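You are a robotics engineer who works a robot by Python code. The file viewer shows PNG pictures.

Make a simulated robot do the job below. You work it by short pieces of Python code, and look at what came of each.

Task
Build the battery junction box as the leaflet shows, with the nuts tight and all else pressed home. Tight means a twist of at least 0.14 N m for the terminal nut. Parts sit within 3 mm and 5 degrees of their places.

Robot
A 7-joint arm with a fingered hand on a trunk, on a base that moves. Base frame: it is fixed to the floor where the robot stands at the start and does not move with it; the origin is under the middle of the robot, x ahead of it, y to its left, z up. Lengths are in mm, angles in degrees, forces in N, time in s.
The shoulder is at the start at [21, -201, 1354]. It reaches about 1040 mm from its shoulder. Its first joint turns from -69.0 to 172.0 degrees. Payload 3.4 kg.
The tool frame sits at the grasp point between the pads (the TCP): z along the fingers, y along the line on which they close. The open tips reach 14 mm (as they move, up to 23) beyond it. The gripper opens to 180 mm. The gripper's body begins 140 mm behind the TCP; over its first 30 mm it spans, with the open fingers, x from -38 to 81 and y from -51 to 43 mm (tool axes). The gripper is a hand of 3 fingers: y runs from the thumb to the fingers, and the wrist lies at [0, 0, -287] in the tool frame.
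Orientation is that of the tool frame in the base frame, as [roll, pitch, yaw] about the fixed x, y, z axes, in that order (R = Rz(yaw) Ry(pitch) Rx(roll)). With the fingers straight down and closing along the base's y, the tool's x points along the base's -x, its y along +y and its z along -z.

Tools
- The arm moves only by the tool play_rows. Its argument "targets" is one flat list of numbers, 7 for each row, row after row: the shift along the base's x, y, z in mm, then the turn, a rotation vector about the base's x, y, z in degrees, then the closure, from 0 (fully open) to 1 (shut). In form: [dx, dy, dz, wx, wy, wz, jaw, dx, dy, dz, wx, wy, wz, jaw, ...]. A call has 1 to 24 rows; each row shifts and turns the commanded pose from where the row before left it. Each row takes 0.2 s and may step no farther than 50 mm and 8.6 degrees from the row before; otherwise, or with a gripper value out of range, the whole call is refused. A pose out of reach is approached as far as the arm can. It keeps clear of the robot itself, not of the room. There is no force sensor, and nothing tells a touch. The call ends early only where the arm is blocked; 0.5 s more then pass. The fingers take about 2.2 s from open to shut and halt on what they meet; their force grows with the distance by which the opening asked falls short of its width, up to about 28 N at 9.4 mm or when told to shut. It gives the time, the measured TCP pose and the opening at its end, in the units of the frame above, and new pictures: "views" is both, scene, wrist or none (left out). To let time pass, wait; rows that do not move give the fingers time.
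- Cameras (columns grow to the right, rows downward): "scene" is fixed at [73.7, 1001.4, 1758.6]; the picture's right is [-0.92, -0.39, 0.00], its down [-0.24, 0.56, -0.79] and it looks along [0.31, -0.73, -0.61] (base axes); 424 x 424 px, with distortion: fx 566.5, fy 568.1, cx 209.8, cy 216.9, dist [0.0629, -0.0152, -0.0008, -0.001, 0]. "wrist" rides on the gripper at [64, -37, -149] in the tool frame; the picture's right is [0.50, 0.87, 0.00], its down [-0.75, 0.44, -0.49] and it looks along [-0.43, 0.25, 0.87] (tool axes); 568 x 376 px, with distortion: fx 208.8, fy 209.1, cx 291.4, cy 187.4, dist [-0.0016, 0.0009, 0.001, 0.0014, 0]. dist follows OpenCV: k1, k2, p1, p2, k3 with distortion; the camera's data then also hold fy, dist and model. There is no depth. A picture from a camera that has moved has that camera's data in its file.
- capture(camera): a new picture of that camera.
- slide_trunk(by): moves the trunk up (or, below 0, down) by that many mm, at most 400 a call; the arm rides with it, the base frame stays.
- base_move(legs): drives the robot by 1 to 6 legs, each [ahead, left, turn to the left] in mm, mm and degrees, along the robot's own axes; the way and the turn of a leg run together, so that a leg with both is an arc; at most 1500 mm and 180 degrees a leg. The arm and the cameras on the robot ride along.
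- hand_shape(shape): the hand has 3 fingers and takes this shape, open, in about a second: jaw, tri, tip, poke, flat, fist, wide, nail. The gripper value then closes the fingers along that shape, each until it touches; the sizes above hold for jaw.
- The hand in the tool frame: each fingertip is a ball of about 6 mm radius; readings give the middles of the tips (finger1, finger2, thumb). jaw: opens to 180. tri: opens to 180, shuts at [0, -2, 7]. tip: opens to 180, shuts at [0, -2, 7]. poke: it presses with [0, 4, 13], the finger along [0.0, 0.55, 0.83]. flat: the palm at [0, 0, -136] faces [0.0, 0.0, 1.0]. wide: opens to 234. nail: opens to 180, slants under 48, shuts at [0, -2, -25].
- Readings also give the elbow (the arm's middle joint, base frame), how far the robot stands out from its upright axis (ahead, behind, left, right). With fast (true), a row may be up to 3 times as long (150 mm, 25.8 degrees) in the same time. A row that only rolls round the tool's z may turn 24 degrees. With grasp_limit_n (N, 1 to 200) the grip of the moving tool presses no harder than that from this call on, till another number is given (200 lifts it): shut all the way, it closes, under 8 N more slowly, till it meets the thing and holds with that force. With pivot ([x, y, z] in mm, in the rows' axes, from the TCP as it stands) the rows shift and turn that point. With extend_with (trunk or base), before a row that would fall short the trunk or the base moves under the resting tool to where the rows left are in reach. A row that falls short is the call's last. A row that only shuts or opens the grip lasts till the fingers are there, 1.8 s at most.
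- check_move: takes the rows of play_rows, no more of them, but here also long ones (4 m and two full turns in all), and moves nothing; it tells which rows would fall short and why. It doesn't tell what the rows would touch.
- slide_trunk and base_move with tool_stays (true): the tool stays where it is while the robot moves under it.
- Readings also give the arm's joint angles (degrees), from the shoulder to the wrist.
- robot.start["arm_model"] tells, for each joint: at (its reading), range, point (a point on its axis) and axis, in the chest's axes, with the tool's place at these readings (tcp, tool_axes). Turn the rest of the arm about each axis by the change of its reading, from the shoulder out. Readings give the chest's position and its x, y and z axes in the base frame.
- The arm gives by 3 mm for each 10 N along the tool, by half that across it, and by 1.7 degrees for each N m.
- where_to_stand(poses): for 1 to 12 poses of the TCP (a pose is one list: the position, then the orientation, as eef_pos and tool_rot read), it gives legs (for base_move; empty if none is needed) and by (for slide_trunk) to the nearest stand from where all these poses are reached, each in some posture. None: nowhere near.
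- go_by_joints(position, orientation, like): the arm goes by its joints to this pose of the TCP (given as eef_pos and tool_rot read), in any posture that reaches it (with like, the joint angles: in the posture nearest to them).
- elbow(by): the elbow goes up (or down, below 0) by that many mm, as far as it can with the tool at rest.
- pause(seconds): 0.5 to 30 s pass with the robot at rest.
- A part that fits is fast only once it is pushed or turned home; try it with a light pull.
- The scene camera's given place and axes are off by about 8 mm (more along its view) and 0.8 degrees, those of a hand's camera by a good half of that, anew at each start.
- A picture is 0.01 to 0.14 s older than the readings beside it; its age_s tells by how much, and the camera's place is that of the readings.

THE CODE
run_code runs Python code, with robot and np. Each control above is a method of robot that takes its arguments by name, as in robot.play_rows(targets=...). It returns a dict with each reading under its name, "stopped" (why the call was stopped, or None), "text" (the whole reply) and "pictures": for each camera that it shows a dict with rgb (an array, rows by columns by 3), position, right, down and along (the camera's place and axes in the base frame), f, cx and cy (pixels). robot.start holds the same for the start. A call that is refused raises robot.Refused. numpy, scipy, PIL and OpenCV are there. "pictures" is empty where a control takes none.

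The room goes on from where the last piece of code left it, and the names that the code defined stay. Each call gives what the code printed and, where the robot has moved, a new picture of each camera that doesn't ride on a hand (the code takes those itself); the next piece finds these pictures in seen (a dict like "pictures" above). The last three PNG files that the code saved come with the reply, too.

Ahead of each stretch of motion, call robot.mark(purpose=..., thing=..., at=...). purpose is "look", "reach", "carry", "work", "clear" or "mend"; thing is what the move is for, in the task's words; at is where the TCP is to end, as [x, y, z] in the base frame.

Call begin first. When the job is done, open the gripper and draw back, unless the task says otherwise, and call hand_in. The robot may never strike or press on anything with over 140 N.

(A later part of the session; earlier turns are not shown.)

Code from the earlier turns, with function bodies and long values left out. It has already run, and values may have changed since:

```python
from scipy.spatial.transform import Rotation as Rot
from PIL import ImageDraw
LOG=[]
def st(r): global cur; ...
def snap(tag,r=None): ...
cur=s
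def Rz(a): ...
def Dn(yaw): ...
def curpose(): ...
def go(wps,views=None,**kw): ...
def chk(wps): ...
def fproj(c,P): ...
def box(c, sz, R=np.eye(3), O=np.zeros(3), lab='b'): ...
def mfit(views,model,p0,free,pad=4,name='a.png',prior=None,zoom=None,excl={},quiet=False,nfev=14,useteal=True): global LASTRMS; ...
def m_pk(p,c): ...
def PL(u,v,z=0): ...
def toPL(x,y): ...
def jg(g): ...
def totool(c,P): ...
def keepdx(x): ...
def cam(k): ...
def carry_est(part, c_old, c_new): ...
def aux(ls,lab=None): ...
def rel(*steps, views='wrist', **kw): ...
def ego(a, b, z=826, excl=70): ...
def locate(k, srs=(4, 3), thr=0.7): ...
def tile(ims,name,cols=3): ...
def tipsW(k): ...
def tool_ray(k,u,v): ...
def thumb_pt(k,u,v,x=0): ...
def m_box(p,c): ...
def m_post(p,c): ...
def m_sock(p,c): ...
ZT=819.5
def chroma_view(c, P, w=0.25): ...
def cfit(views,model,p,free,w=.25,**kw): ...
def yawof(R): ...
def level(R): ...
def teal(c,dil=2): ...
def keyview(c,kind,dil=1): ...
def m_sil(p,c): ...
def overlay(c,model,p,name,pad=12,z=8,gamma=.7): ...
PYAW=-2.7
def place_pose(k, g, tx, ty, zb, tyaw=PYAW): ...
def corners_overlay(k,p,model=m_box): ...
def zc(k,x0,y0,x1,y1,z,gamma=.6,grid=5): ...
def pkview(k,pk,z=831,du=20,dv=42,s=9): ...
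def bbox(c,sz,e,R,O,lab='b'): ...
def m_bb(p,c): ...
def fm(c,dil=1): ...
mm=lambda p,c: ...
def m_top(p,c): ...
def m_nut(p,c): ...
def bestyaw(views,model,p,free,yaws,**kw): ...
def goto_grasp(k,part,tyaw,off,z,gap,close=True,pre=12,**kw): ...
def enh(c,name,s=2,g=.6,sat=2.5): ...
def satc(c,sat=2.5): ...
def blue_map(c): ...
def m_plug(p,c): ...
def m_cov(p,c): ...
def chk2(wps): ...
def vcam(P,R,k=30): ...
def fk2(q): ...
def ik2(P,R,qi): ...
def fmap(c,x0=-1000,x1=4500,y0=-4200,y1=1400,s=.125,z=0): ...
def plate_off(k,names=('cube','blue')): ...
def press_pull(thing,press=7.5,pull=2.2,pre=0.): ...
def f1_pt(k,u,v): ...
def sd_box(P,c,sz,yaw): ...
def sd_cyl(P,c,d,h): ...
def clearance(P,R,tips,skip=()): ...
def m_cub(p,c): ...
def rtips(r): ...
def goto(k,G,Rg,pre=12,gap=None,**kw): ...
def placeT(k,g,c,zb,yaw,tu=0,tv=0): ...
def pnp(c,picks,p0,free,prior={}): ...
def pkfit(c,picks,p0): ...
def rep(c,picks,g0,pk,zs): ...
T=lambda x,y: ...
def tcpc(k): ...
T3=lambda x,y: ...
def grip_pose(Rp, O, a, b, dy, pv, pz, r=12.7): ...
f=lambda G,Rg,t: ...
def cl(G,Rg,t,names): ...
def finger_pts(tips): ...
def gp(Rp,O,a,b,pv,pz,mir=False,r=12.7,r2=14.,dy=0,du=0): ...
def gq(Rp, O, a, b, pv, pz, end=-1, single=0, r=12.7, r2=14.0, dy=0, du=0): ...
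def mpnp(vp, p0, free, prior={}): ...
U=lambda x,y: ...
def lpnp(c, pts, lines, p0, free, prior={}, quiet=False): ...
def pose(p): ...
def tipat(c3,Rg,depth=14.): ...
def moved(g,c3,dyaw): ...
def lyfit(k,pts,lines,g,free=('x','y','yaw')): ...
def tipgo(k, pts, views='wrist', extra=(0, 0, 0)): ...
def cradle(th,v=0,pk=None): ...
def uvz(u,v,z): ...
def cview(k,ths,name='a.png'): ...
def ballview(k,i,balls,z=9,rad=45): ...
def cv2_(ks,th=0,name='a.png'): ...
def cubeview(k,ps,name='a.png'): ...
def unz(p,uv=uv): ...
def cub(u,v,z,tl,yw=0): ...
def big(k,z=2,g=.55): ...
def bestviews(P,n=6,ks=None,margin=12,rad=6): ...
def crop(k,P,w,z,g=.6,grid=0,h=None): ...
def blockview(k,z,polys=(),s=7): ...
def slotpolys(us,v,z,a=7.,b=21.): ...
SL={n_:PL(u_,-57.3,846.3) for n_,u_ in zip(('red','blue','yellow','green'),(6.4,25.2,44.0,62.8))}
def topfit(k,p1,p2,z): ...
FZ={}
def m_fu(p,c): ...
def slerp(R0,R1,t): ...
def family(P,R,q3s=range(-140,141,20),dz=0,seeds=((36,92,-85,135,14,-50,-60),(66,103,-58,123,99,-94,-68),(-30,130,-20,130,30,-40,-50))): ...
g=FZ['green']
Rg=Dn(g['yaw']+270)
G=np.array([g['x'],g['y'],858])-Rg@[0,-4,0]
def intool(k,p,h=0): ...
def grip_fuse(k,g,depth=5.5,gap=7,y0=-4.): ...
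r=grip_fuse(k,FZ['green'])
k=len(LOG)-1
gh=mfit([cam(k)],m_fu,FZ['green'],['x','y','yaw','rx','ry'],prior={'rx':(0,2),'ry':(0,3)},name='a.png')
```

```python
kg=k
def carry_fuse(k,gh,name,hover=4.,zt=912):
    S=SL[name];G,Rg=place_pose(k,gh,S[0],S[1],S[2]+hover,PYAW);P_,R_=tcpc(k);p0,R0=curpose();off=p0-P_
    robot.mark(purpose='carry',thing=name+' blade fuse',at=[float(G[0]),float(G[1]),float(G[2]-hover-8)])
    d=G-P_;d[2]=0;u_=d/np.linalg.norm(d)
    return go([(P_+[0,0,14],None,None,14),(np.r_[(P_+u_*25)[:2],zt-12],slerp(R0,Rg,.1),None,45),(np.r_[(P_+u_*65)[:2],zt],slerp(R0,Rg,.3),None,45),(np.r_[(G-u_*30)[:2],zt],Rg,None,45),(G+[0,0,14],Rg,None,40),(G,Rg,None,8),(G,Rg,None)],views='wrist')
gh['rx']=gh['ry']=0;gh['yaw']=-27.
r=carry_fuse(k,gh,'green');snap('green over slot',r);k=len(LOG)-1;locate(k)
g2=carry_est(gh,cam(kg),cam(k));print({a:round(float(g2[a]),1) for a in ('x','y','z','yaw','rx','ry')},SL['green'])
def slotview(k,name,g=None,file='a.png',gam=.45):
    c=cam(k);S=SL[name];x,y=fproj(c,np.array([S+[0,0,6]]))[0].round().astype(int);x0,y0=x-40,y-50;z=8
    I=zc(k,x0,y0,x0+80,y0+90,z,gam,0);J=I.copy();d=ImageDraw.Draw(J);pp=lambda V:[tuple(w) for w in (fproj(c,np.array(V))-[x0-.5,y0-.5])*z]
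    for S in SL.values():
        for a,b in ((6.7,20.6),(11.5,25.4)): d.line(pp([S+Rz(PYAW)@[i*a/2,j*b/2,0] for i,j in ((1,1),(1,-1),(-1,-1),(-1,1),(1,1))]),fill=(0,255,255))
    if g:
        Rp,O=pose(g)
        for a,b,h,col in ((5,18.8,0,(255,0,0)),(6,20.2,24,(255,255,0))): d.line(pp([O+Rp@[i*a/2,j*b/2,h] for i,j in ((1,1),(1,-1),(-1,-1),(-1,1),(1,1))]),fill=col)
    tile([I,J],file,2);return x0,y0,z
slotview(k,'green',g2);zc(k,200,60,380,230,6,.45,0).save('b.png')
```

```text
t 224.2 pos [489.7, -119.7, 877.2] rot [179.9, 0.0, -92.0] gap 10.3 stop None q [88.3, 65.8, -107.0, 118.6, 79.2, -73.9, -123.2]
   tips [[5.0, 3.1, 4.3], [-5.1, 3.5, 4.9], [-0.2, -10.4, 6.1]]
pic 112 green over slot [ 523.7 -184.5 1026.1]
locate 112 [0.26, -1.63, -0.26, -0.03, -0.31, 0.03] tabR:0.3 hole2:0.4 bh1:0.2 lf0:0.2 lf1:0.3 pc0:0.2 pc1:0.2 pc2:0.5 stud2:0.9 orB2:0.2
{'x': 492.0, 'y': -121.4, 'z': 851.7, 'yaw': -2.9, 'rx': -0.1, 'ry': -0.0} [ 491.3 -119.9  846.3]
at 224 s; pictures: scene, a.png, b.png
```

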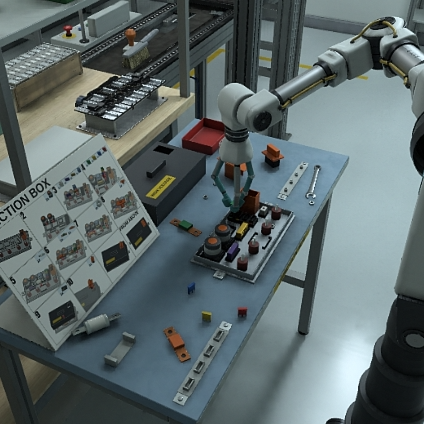

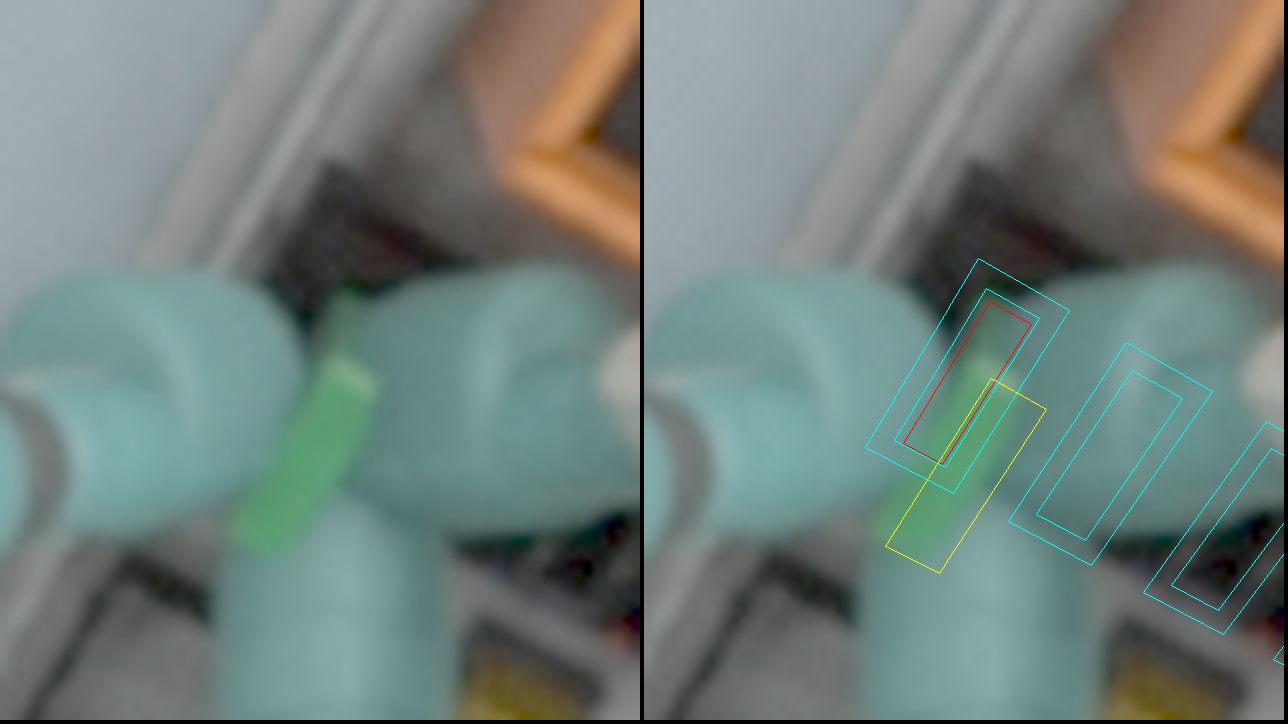

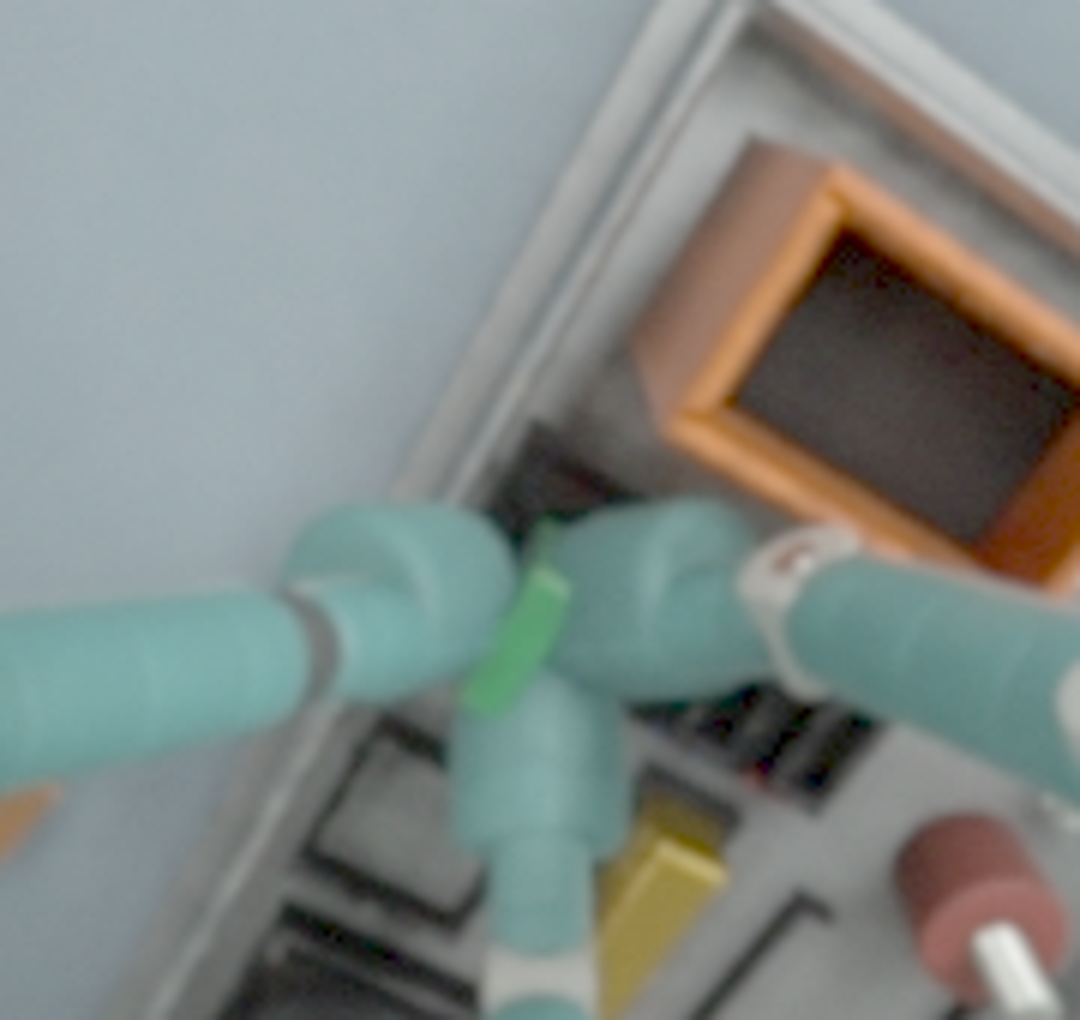

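```python
x0,y0,z=slotview(k,'green',g2)
uz=lambda p:np.array(p,float)/z+[x0-.5,y0-.5]
pf=dict(g2,a=6.,b=20.2,h=24.)
fa,fb=5/6,18.8/20.2
g3=lpnp(cam(k),[((1,-1,1),uz((336,357))),((-1,-1,1),uz((380,384))),((-1,1,1),uz((276,560))),((1,1,1),uz((230,532))),((fa,-fb,0),uz((339,291)))],[((fa,-fb,0),(fa,-fb,1),uz((328,325)))],pf,['x','y','z','yaw','rx','ry'],{'z':(g2['z'],.25),'rx':(0,2),'ry':(0,4)})
print(intool(k,g3,24),intool(k,g3,0))
slotview(k,'green',dict(g3,a=5,b=18.8))
def blockpolys():
    out=[]
    for zz in (825.3,838.3): out.append([PL(u,v,zz) for u,v in ((-2.3,-41.5),(71.5,-41.5),(71.5,-73),(-2.3,-73),(-2.3,-41.5))])
    return out+slotpolys([6.4,25.2,44,62.8],-57.3,846.3,11.5,25.4)+slotpolys([6.4,25.2,44,62.8],-57.3,846.3,6.7,20.6)
def drawpolys(k,polys,box_,z,gam=.4):
    x0,y0,x1,y1=box_;I=zc(k,x0,y0,x1,y1,z,gam,0);d=ImageDraw.Draw(I)
    for V in polys: d.line([tuple(w) for w in (fproj(cam(k),np.array(V))-[x0-.5,y0-.5])*z],fill=(255,0,0))
    return I
tile([drawpolys(k,blockpolys(),(260,110,370,210),6),drawpolys(29,blockpolys(),(216,11,356,151),4),drawpolys(80,blockpolys(),(lambda u:(u[0]-55,u[1]-50,u[0]+55,u[1]+50))(fproj(cam(80),np.array([PL(35,-57,840)]))[0].astype(int)),6),drawpolys(61,blockpolys(),(294,41,434,181),4)],'b.png',2)
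```

```text
{'x': 493.33, 'y': -121.78, 'z': 851.75, 'yaw': -1.89, 'rx': 1.3, 'ry': 2.4} res [-0.9 -0.   0.6  0.5  0.6 -0.2 -0.5 -0.3 -0.4  0.   0.6  0.   0.3  0.2]
[ 1.8 -4.3  0.4] [ 1.3 -3.3 24.3]
at 224 s; pictures: a.png, b.png
```

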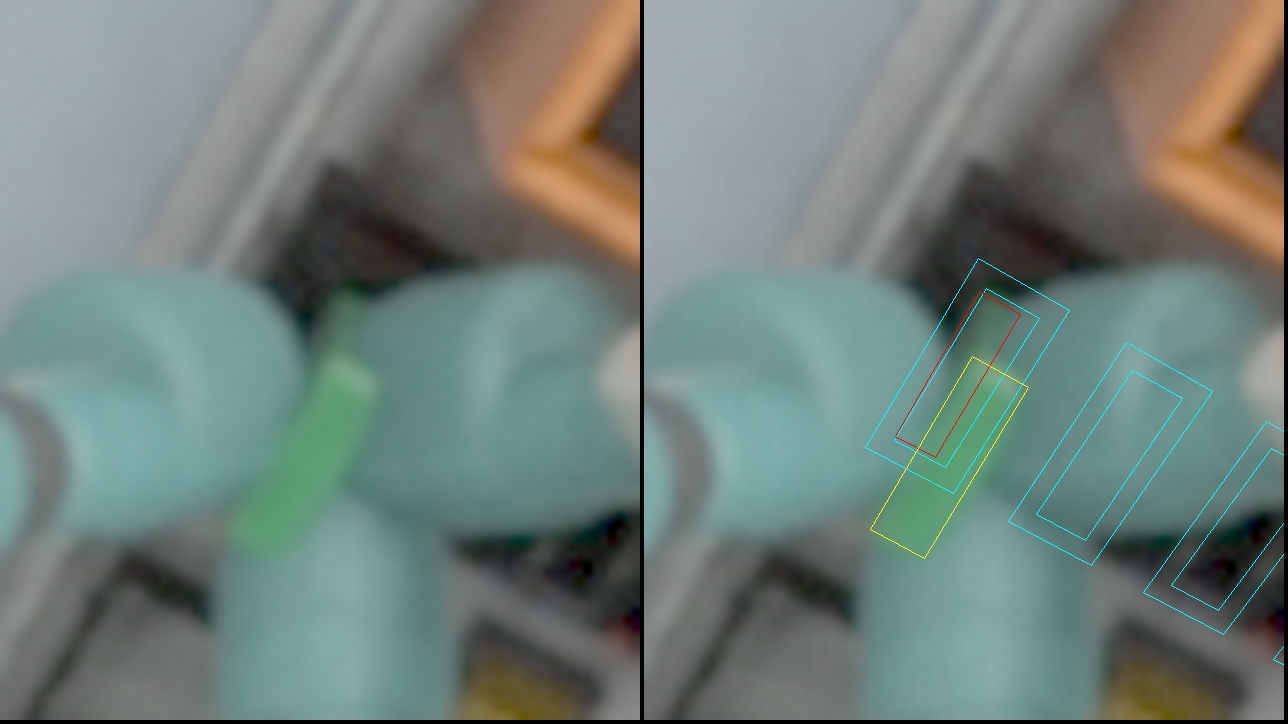

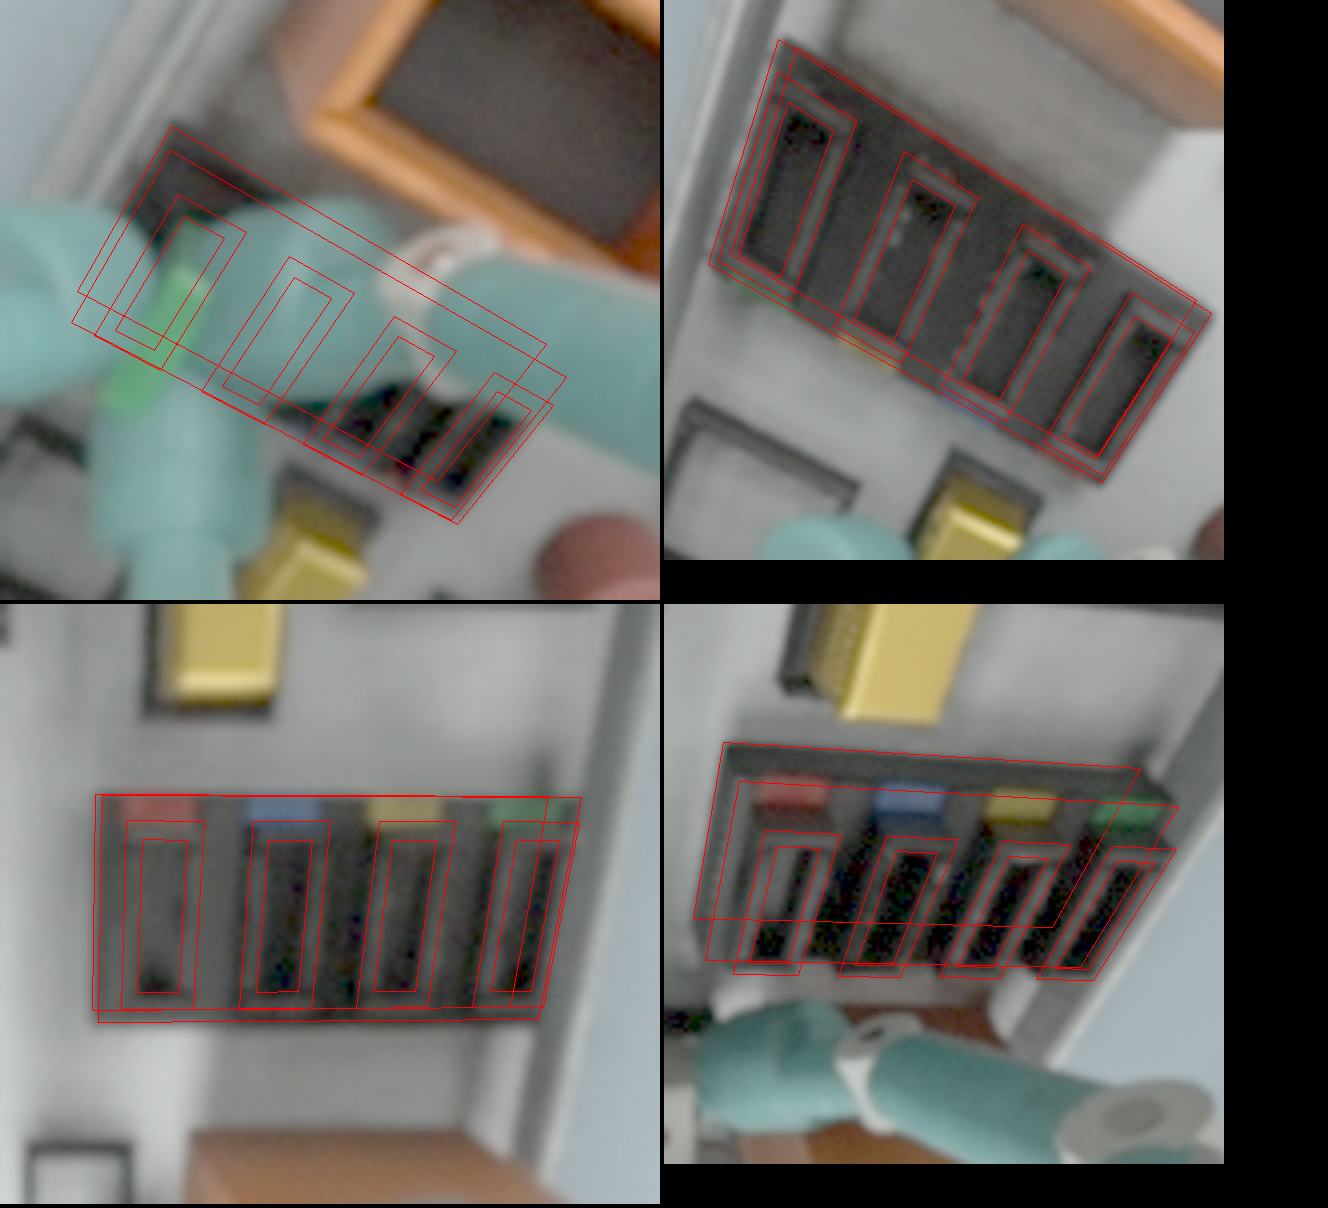

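```python
def fuse_in(k,g,name,depth=4.):
    S=SL[name];G,Rg=place_pose(k,g,S[0],S[1],S[2]+1.2,PYAW);P_,R_=tcpc(k);d=G-P_;w=Rot.from_matrix(Rg@R_.T).as_rotvec(degrees=True);print('d',d,'w',w)
    return rel((d[0],d[1],d[2],w,None,2),(0,0,0),(0,0,-1.2-depth,0,None,4),(0,0,0))
kh=k;r=fuse_in(k,g3,'green');snap('green in',r);k=len(LOG)-1;locate(k)
g4=carry_est(g3,cam(kh),cam(k));print({a:round(float(g4[a]),1) for a in ('x','y','z','yaw','rx','ry')},SL['green'])
x0,y0,z=slotview(k,'green',g4)
```

```text
d [-3.   2.5 -4.4] w [-1.4 -2.3 -0.8]
t 226.0 pos [487.1, -116.3, 867.4] rot [-177.5, -0.9, -92.6] gap 11.4 stop None q [86.8, 66.5, -107.9, 121.1, 73.8, -72.2, -119.3]
   tips [[6.3, 2.0, 5.1], [-5.1, 3.5, 4.9], [0.6, -11.3, 6.2]]
pic 113 green in [ 514.  -179.  1019.6]
locate 113 [0.52, -1.35, -0.02, -0.06, -0.16, -0.02] tabR:0.3 hole2:0.3 bh1:0.4 lf0:0.2 lf1:0.4 pc0:0.4 pc1:0.2 pc2:0.5 stud2:0.8 orB2:0.3
{'x': 491.8, 'y': -118.8, 'z': 842.9, 'yaw': -2.4, 'rx': 0.4, 'ry': -0.2} [ 491.3 -119.9  846.3]
at 226 s; pictures: scene, a.png
```

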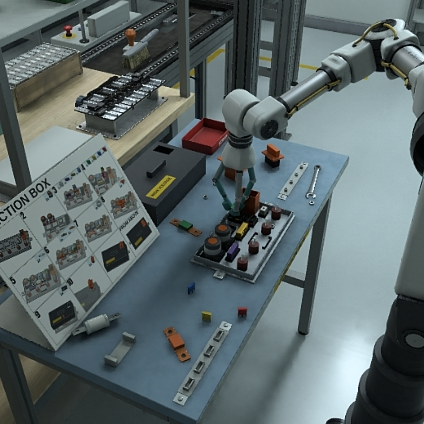

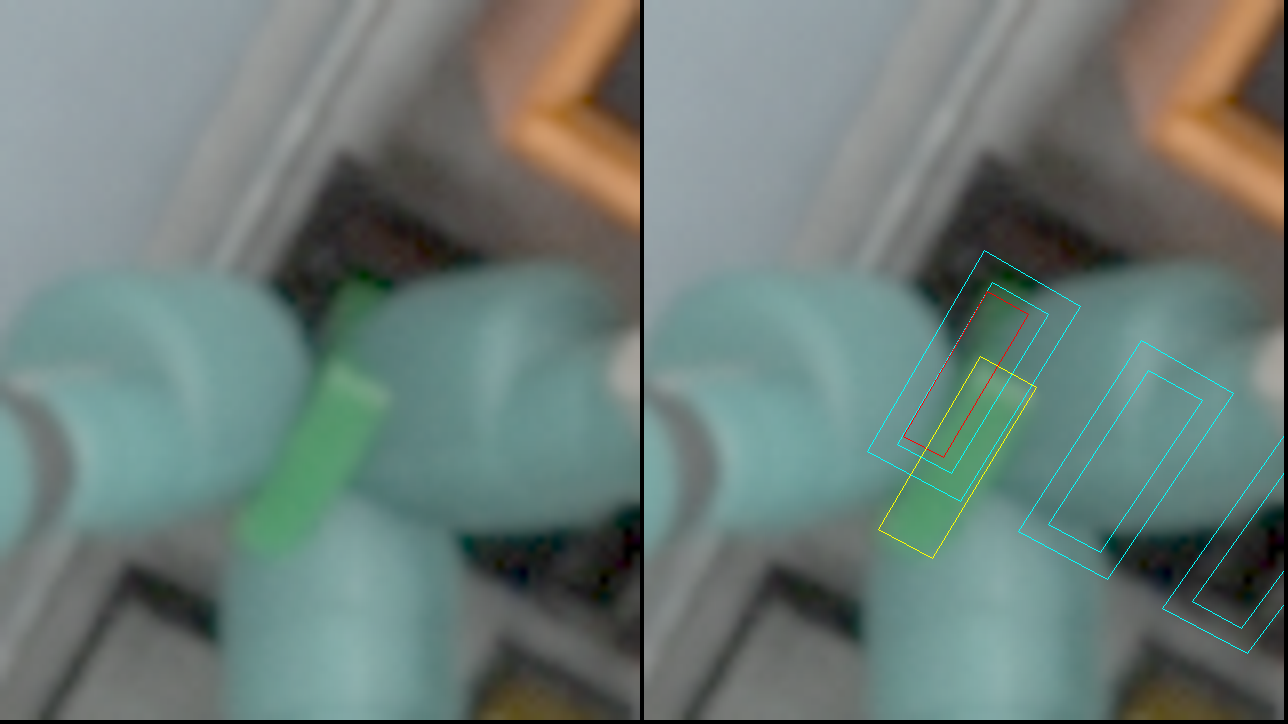

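```python
robot.mark(purpose='work',thing='green blade fuse',at=[487,-117,862])
r=rel((-0.2,-0.7,-2,0,jg(4),1),(0,0,-7.5,0,None,4),(0,0,0),grasp_limit_n=14);snap('green pressed',r);k=len(LOG)-1;locate(k);ego(-2,-1)
g4=carry_est(g3,cam(kh),cam(k));print({a:round(float(g4[a]),1) for a in ('x','y','z','yaw','rx','ry')},SL['green'])
gs=dict(g3,x=SL['green'][0],y=SL['green'][1],z=838.3,yaw=PYAW,rx=0,ry=0)
x0,y0,z=slotview(k,'green',gs)
```

```text
t 227.3 pos [486.2, -116.2, 862.0] rot [-177.2, -0.9, -92.5] gap 12.5 stop None q [86.1, 66.4, -108.0, 120.6, 73.2, -71.5, -119.4]
   tips [[5.2, 1.9, 4.2], [-3.9, 1.6, 4.9], [0.3, -10.0, 5.5]]
pic 114 green pressed [ 513.6 -179.2 1014.4]
locate 114 [0.24, -0.51, -0.36, 0.01, -0.2, 0.05] tabR:0.2 hole2:0.8 bh1:0.3 lf1:0.2 pc0:0.3 pc1:0.3 pc2:0.4 stud2:0.9 orB2:0.6
ego 113->114 TCP shift [-0.34, 0.56, -5.08] turn [-0.13, -0.34, 0.07] n 65 med 0.13
{'x': 491.9, 'y': -118.4, 'z': 838.3, 'yaw': -2.4, 'rx': 0.4, 'ry': -0.4} [ 491.3 -119.9  846.3]
at 227 s; pictures: scene, a.png
```

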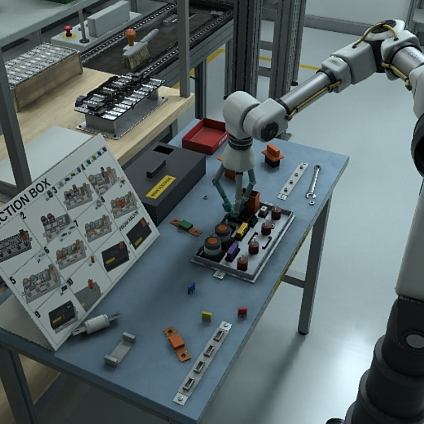

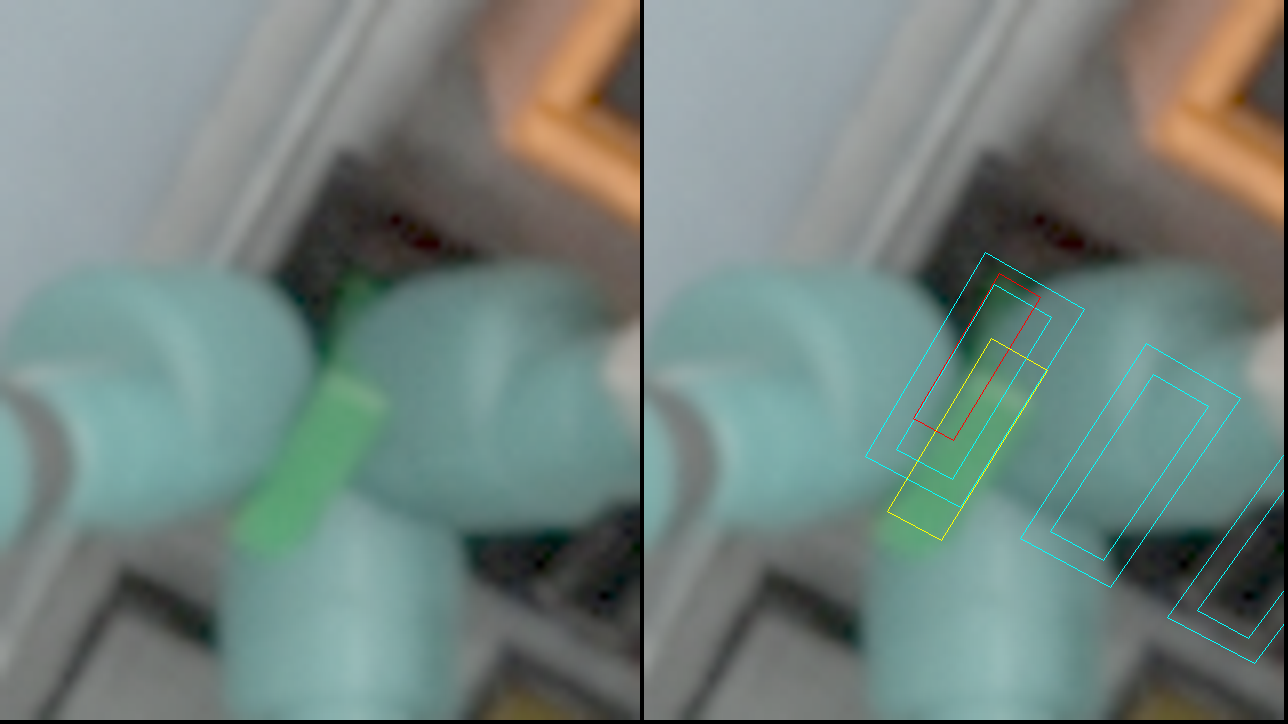

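```python
r=rel((0,-2.0,0,0,None,2),(0,0,-1.5,0,None,1),(0,0,0));snap('green pressed 2',r);k=len(LOG)-1;locate(k);a=ego(-2,-1)
slotview(k,'green',gs,'a.png')
df=4.4+1.5+a[2];print('press N',df/.3)
r=rel((0,0,df+1.6,0,None,2),(0,0,0));snap('green pull',r);k=len(LOG)-1;locate(k);b=ego(-2,-1)
slotview(k,'green',gs,'b.png')
```

```text
t 228.2 pos [486.4, -116.4, 858.1] rot [-177.3, -1.0, -92.5] gap 12.4 stop None q [85.8, 66.4, -108.0, 120.5, 73.0, -71.3, -119.5]
   tips [[4.5, 1.5, 5.3], [-3.9, 1.6, 4.9], [0.2, -10.2, 6.6]]
pic 115 green pressed 2 [ 514.6 -178.5 1011.3]
locate 115 [1.57, -1.05, -1.11, 0.05, -0.13, 0.03] tabR:0.4 hole2:1.3 bh1:0.4 lf1:0.3 pc0:0.2 pc1:0.3 pc2:0.5 stud2:1.1 orB2:0.6
ego 114->115 TCP shift [-0.04, -0.7, -2.83] turn [-0.07, 0.05, -0.02] n 66 med 0.13
press N 10.235460392521789
t 229.1 pos [488.2, -117.2, 861.2] rot [-177.4, -0.8, -92.6] gap 11.8 stop None q [85.9, 66.5, -107.9, 120.7, 73.2, -71.5, -119.5]
   tips [[4.5, 1.5, 5.3], [-4.5, 2.0, 5.7], [0.2, -10.2, 6.6]]
pic 116 green pull [ 514.4 -179.5 1012. ]
locate 116 [1.22, -0.98, -0.66, 0.06, -0.09, 0.05] tabR:0.3 hole2:1.3 bh1:0.3 lf1:0.2 pc0:0.1 pc1:0.5 pc2:0.4 stud2:0.8 orB2:0.5
ego 115->116 TCP shift [-0.3, -0.3, 0.66] turn [0.07, 0.1, -0.01] n 65 med 0.07
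at 229 s; pictures: scene, a.png, b.png
```

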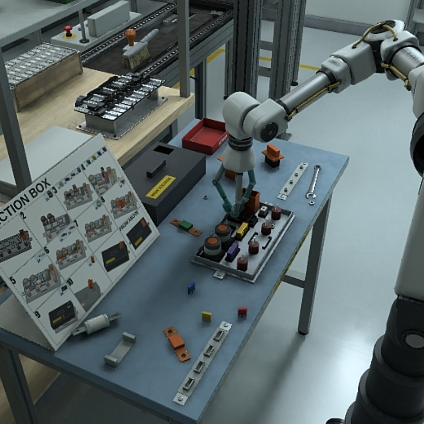

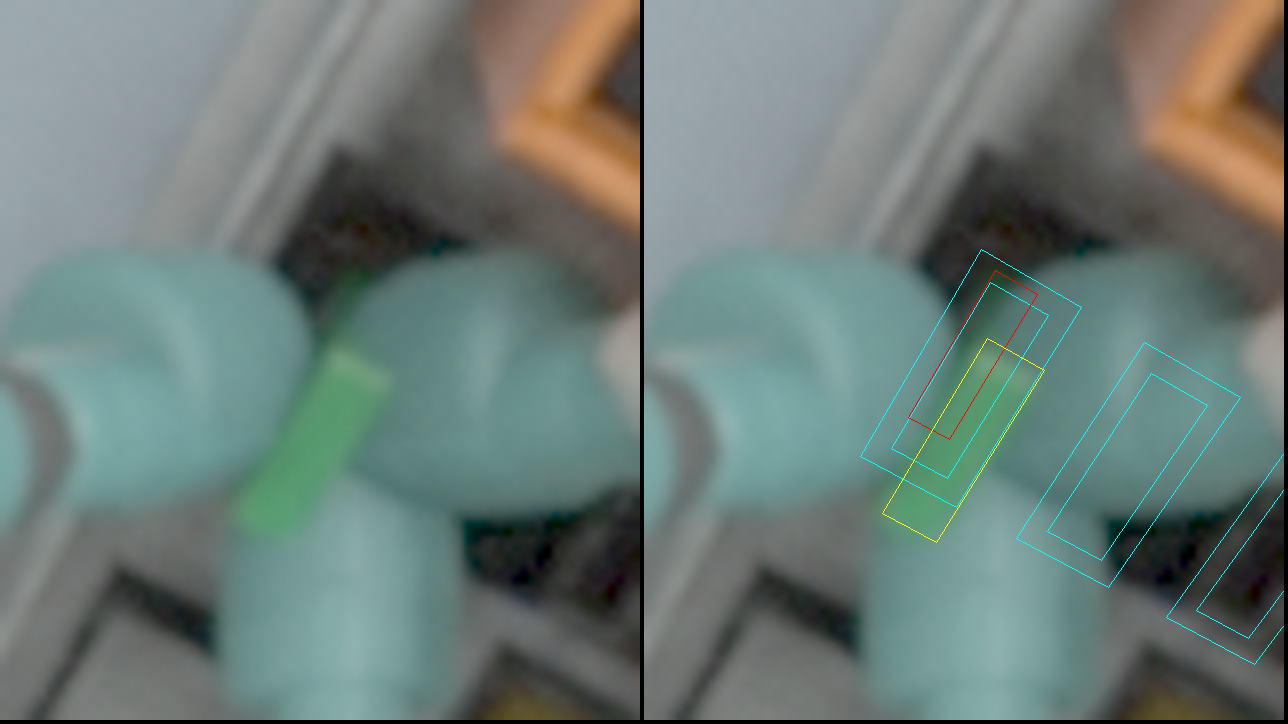

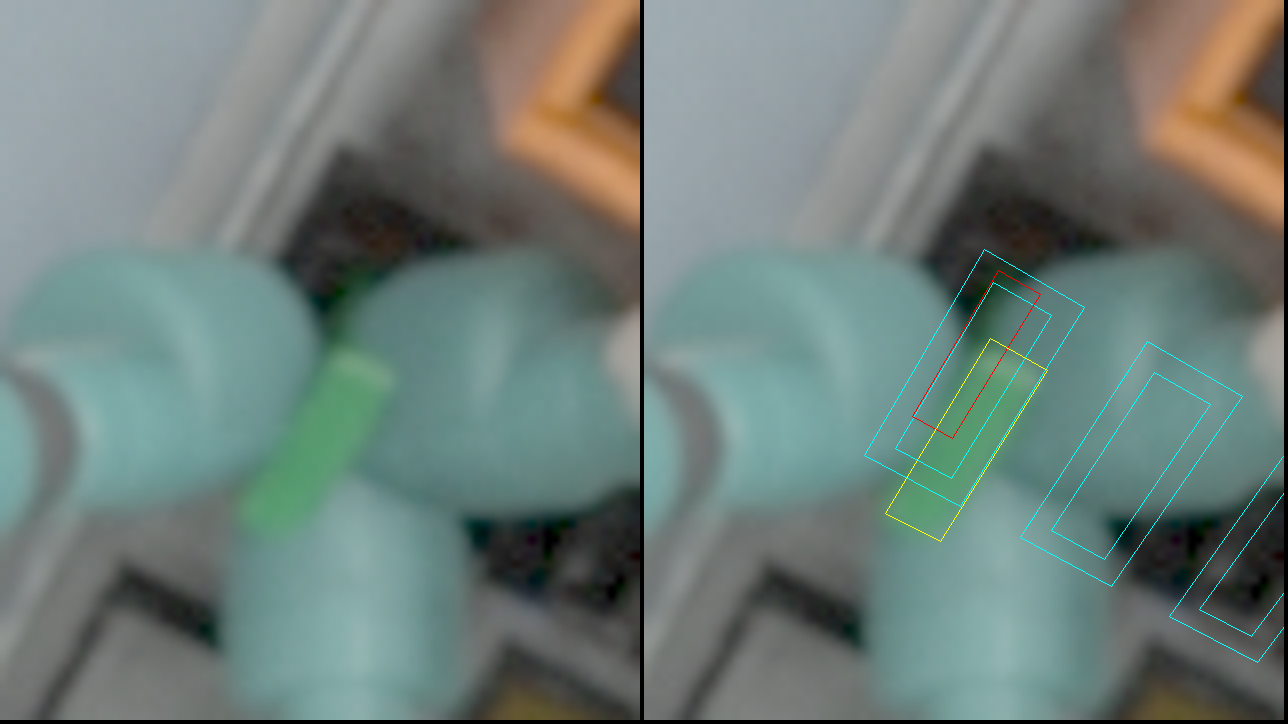

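```python
def leave_to_fuse(prev,name,zt=905):
    p0,R0=curpose();g=FZ[name];Rg=Dn(g['yaw']+270);G=np.array([g['x'],g['y'],858])-Rg@[0,-3.2,0]
    robot.mark(purpose='clear',thing=prev+' blade fuse',at=[float(p0[0]),float(p0[1]),885.])
    rel((0,0,-0.9,0,jg(16.5),2),(0,0,0),(0,0,8,0,None,1),(0,0,16,0,None,1),views=None)
    p0,R0=curpose();d=G-p0;d[2]=0;u_=d/np.linalg.norm(d)
    robot.mark(purpose='reach',thing=name+' blade fuse',at=[float(G[0]),float(G[1]),846.])
    r=go([(np.r_[(p0+u_*25)[:2],zt],slerp(R0,Rg,.07),None,45),(np.r_[(G-u_*35)[:2],zt],slerp(R0,Rg,.92),jg(28),45),(G+[0,0,16],Rg,None,45),(G,Rg,None,16)],views='wrist',grasp_limit_n=8)
    snap('above '+name,r);k=len(LOG)-1;locate(k)
    FZ[name]=mfit([cam(k)],m_fu,FZ[name],['x','y','yaw'],name='a.png',prior={'yaw':(g['yaw'],1.5)});print(tcpc(k)[0],intool(k,FZ[name],24))
    return k
g=FZ['yellow'];chk([(np.array([480,-100,905.]),Dn(262),None,200),(np.array([g['x'],g['y'],905]),Dn(188),None,200),(np.array([g['x'],g['y'],846]),Dn(188),None,200)])
k=leave_to_fuse('green','yellow');big(k).save('b.png')
```

```text
11 every row is in reach
fingertips at the last pose, as now bent (base frame): [[406.0, 238.0, 839.0], [415.0, 239.0, 839.0], [411.0, 226.0, 838.0]]
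t 231.2 pos [485.0, -119.1, 882.8] rot [-177.5, -1.0, -92.6] gap 15.6 stop None q [87.6, 67.6, -106.4, 122.1, 75.3, -74.1, -120.0]
   tips [[11.1, 4.2, 7.0], [-9.9, 5.6, 6.7], [-0.3, -12.8, 6.6]]
t 234.6 pos [411.9, 238.3, 857.8] rot [179.8, -0.4, -171.9] gap 28.7 stop None q [78.7, 24.0, -100.5, 122.4, 72.2, -83.3, 2.6]
   tips [[17.8, 11.0, 6.9], [-16.4, 10.1, 7.1], [0.1, -20.6, 6.1]]
pic 117 above yellow [ 355.9  193.9 1008.1]
locate 117 [1.44, -0.84, -0.59, -0.03, 0.06, -0.0] tabL:0.1 fh1:0.3 strip2:0.5
x=411.08(0.32) y=238.40(0.20) yaw=-82.24(0.96) rms 2.71
[411.1 240.4 858.4] [ 0.1 -2.1 14.9]
at 235 s; pictures: scene, a.png, b.png
```

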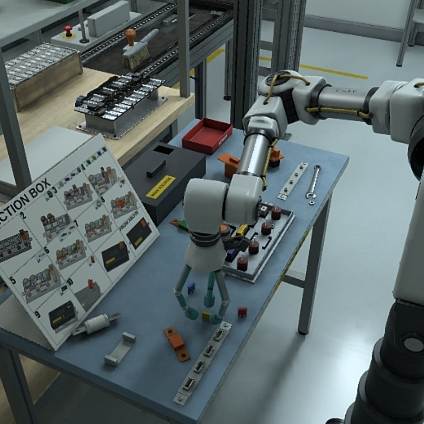

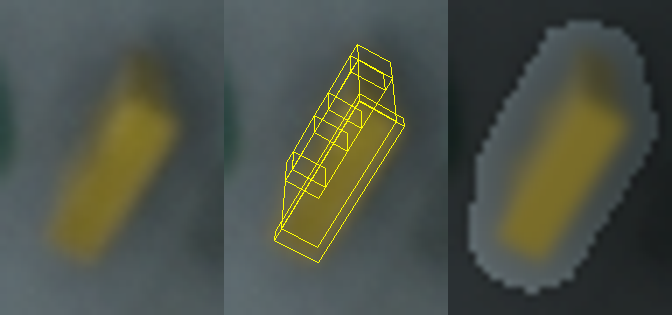

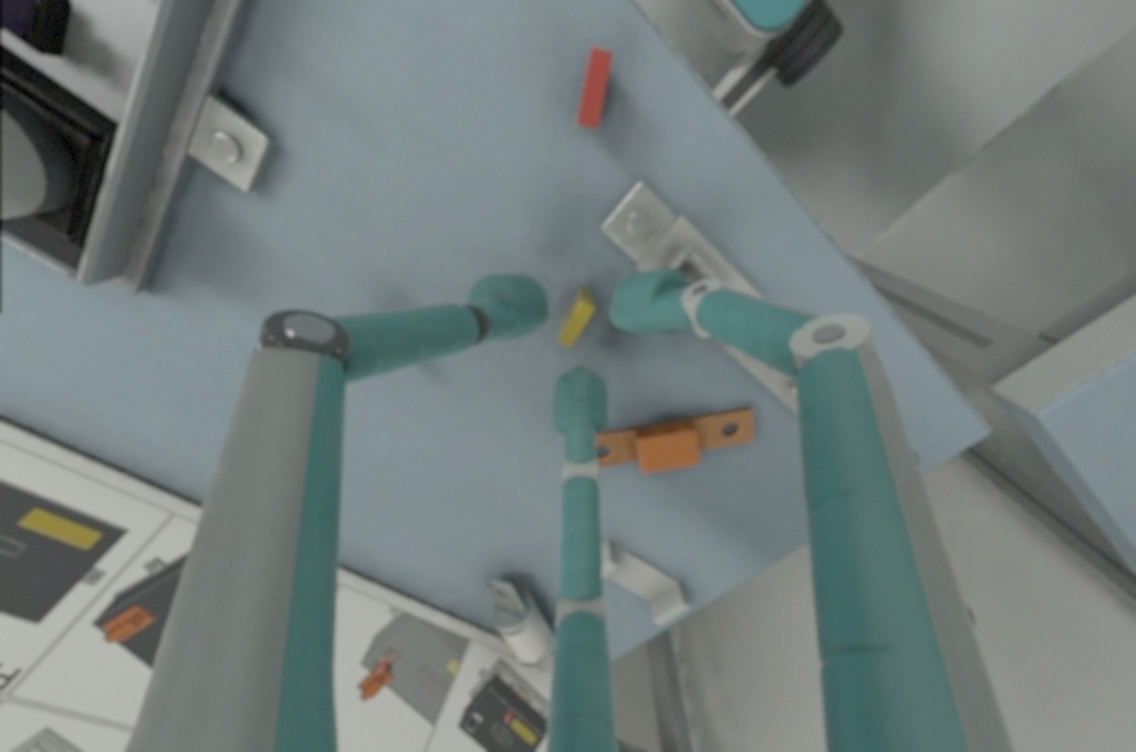

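```python
def topface(k,g):
    # fit of the cap's top face only, against the fingers
    def m_top(p,c):
        R_,O=pose(p);return [box((0,0,21.5),(6,20.2,2.5),R_,O,'c')]
    return mfit([cam(k)],m_top,g,['x','y','yaw'],pad=2,name=None,useteal=False,prior={'yaw':(g['yaw'],3)})
def pick_and_carry(k,name):
    global kg,gh
    r=grip_fuse(k,FZ[name],depth=4.8,y0=-3.2);snap(name+' gripped',r);kg=k=len(LOG)-1;locate(k)
    P_,R_=tcpc(k);O=P_+R_@[.7,-3.5,0];gh=topface(k,dict(FZ[name],x=O[0],y=O[1]));it=intool(k,gh,24);print('in tool',it,'TCP',P_)
    t=np.array(cur['fingertips']);I0=zc(k,250,130,330,210,7,.6,0)
    if not(8<cur['finger_gap']<15 and abs(t[0,1]-t[1,1])<2.5 and abs(it[0])<3.5 and abs(it[1]+3.5)<2): I0.save('b.png');print('CHECK GRIP');return k
    r=carry_fuse(k,gh,name);snap(name+' over slot',r);k=len(LOG)-1;locate(k)
    global g2,x0,y0,z
    g2=carry_est(gh,cam(kg),cam(k));print({a:round(float(g2[a]),1) for a in ('x','y','z','yaw','rx','ry')},SL[name])
    x0,y0,z=slotview(k,name,g2);tile([I0,zc(k,250,130,330,210,7,.6,0),drawpolys(k,blockpolys(),(230,110,370,220),5)],'b.png',3);return k
k=pick_and_carry(k,'yellow')
```

```text
d [ -0.4   1.2 -13.2] w [-0.2 -0.4 -0.4]
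t 236.8 pos [411.4, 241.1, 844.2] rot [-180.0, 0.2, -172.4] gap 12.7 stop None q [77.8, 23.4, -102.4, 121.6, 69.8, -82.1, 3.7]
   tips [[4.7, 3.6, 4.9], [-5.3, 3.6, 5.2], [-1.0, -9.3, 5.6]]
pic 118 yellow gripped [351.7 196.6 993.7]
locate 118 [0.45, 0.41, -0.47, -0.15, 0.06, -0.1] tabL:0.1 fh1:0.3 strip2:0.2
x=410.04(0.26) y=239.28(0.21) yaw=-79.96(1.41) rms 6.32
in tool [ 1.  -3.   1.7] TCP [410.7 242.4 845.2]
t 240.4 pos [467.5, -116.1, 876.3] rot [-179.9, 0.0, -95.1] gap 10.4 stop None q [85.2, 68.7, -103.0, 123.1, 77.5, -75.9, -118.5]
   tips [[5.5, 2.2, 4.3], [-5.0, 3.7, 4.6], [-0.7, -10.8, 6.1]]
pic 119 yellow over slot [ 499.7 -184.6 1025.7]
locate 119 [0.69, -0.46, -0.28, -0.02, -0.05, 0.1] tabR:0.3 hole2:0.3 bh1:0.1 lf1:0.3 pc1:0.4 pc2:0.4 pc8:1.4 stud2:0.5 orB2:0.2
{'x': 471.6, 'y': -119.2, 'z': 850.7, 'yaw': -2.8, 'rx': -0.1, 'ry': -0.2} [ 472.6 -119.1  846.3]
at 240 s; pictures: scene, a.png
```

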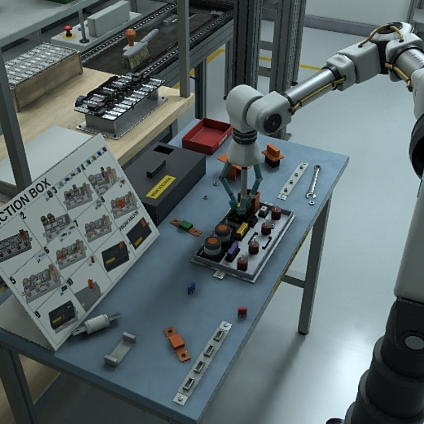

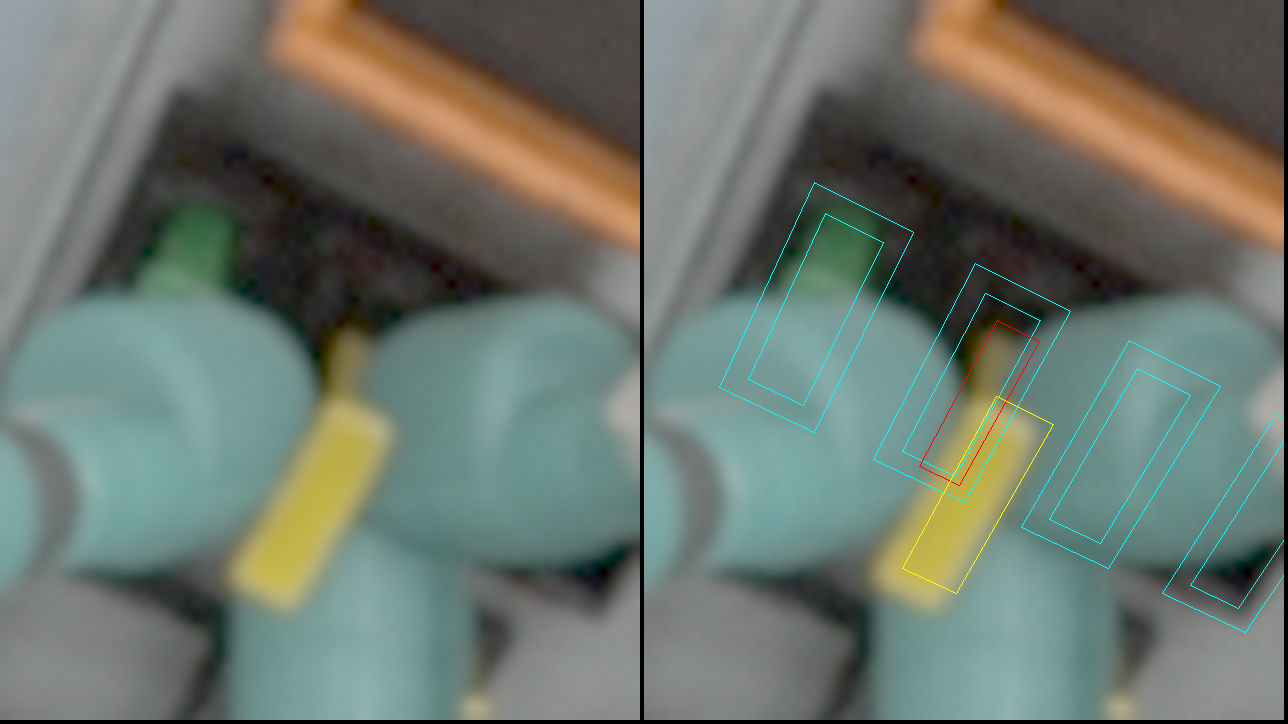

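```python
def heldfit(k,name,top,foot,line=None,ry=4):
    uz=lambda p:np.array(p,float)/z+[x0-.5,y0-.5]
    pf=dict(g2,a=6.,b=20.2,h=24.);U=((1,-1,1),(-1,-1,1),(-1,1,1),(1,1,1))
    g3=lpnp(cam(k),[(u_,uz(p)) for u_,p in zip(U,top)]+[((fa,-fb,0),uz(foot))],[((fa,-fb,0),(fa,-fb,1),uz(line))] if line else [],pf,['x','y','z','yaw','rx','ry'],{'z':(g2['z'],.25),'rx':(0,2),'ry':(0,ry)})
    print(intool(k,g3,24),intool(k,g3,0),'off',np.array([g3['x'],g3['y'],g3['z']])-SL[name]);slotview(k,name,g3);return g3
g3=heldfit(k,'yellow',[(335,397),(392,428),(290,609),(230,577)],(335,324),(326,375))
tile([zc(kg,250,130,330,210,7,.6,0),zc(k,250,130,330,210,7,.6,0),drawpolys(k,blockpolys(),(230,110,370,220),5)],'d.png',3)
```

```text
{'x': 473.53, 'y': -117.41, 'z': 850.88, 'yaw': -3.73, 'rx': 0.94, 'ry': -0.69} res [-0.4  0.6 -0.5  0.3 -0.1 -1.2  0.6 -0.4 -0.5  0.5  0.8  0.2  0.2 -0.1]
[-1.1 -4.5  1.3] [-1.5 -4.8 25.3] off [1.  1.7 4.6]
at 240 s; pictures: a.png
```

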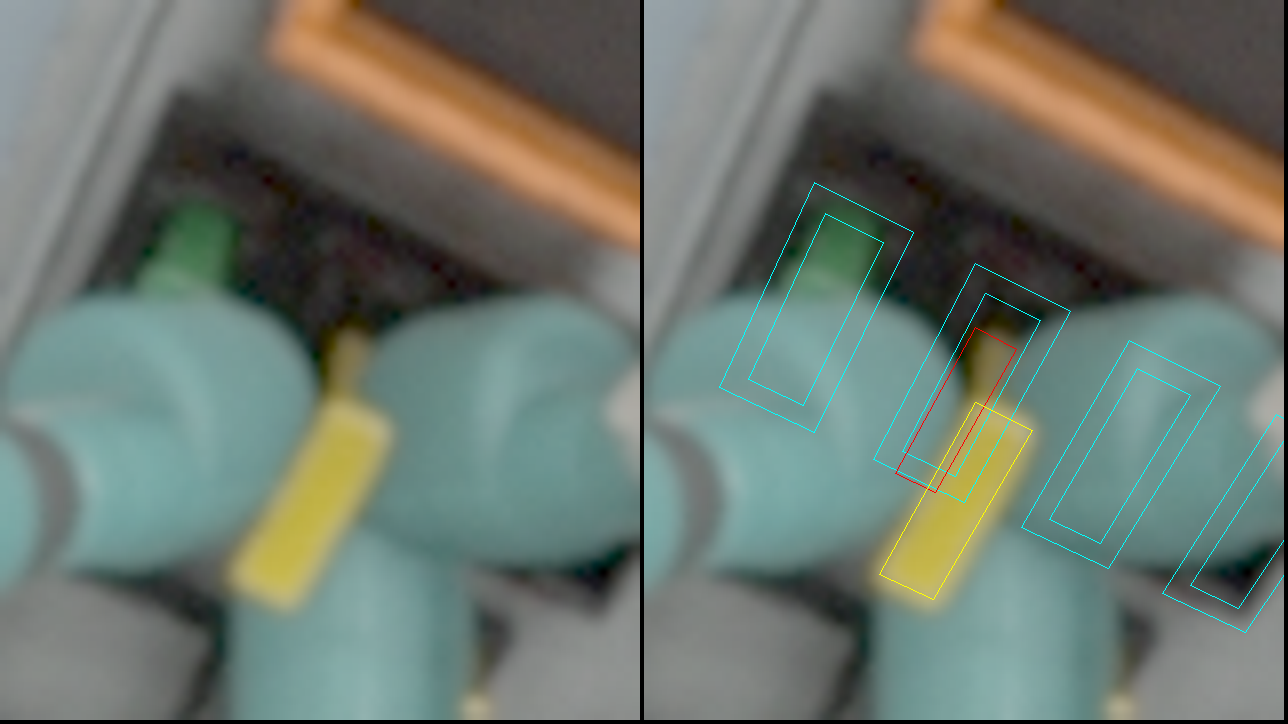

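```python
for n_ in SL: SL[n_]=SL[n_]+[0,-0.6,0]
def fuse_step(name,depth=4):
    global kh,k,x0,y0,z,g4
    kh=k;r=fuse_in(k,g3,name,depth);snap(name+' in',r);k=len(LOG)-1;locate(k)
    g4=carry_est(g3,cam(kh),cam(k));print({a:round(float(g4[a]),1) for a in ('x','y','z','yaw','rx','ry')},SL[name])
    x0,y0,z=slotview(k,name,g4)
g3['rx']=0;g3['ry']=0
fuse_step('yellow')
```

```text
d [-1.  -2.4 -3.4] w [ 0. -0.  1.]
t 242.1 pos [469.2, -119.8, 868.5] rot [180.0, 0.0, -94.1] gap 11.1 stop None q [85.9, 68.5, -105.2, 122.3, 77.1, -74.3, -119.7]
   tips [[5.5, 2.2, 4.3], [-5.3, 2.0, 5.0], [-0.7, -10.8, 6.1]]
pic 120 yellow in [ 500.7 -186.8 1018.2]
locate 120 [0.26, -0.73, 0.24, -0.06, -0.15, 0.01] tabR:0.1 hole2:0.5 bh1:0.2 lf1:0.3 pc1:0.3 pc2:0.4 pc8:1.6 stud2:0.5 orB2:0.2
{'x': 473.7, 'y': -119.6, 'z': 842.9, 'yaw': -2.8, 'rx': 0.1, 'ry': 0.1} [ 472.6 -119.7  846.3]
at 242 s; pictures: scene, a.png
```

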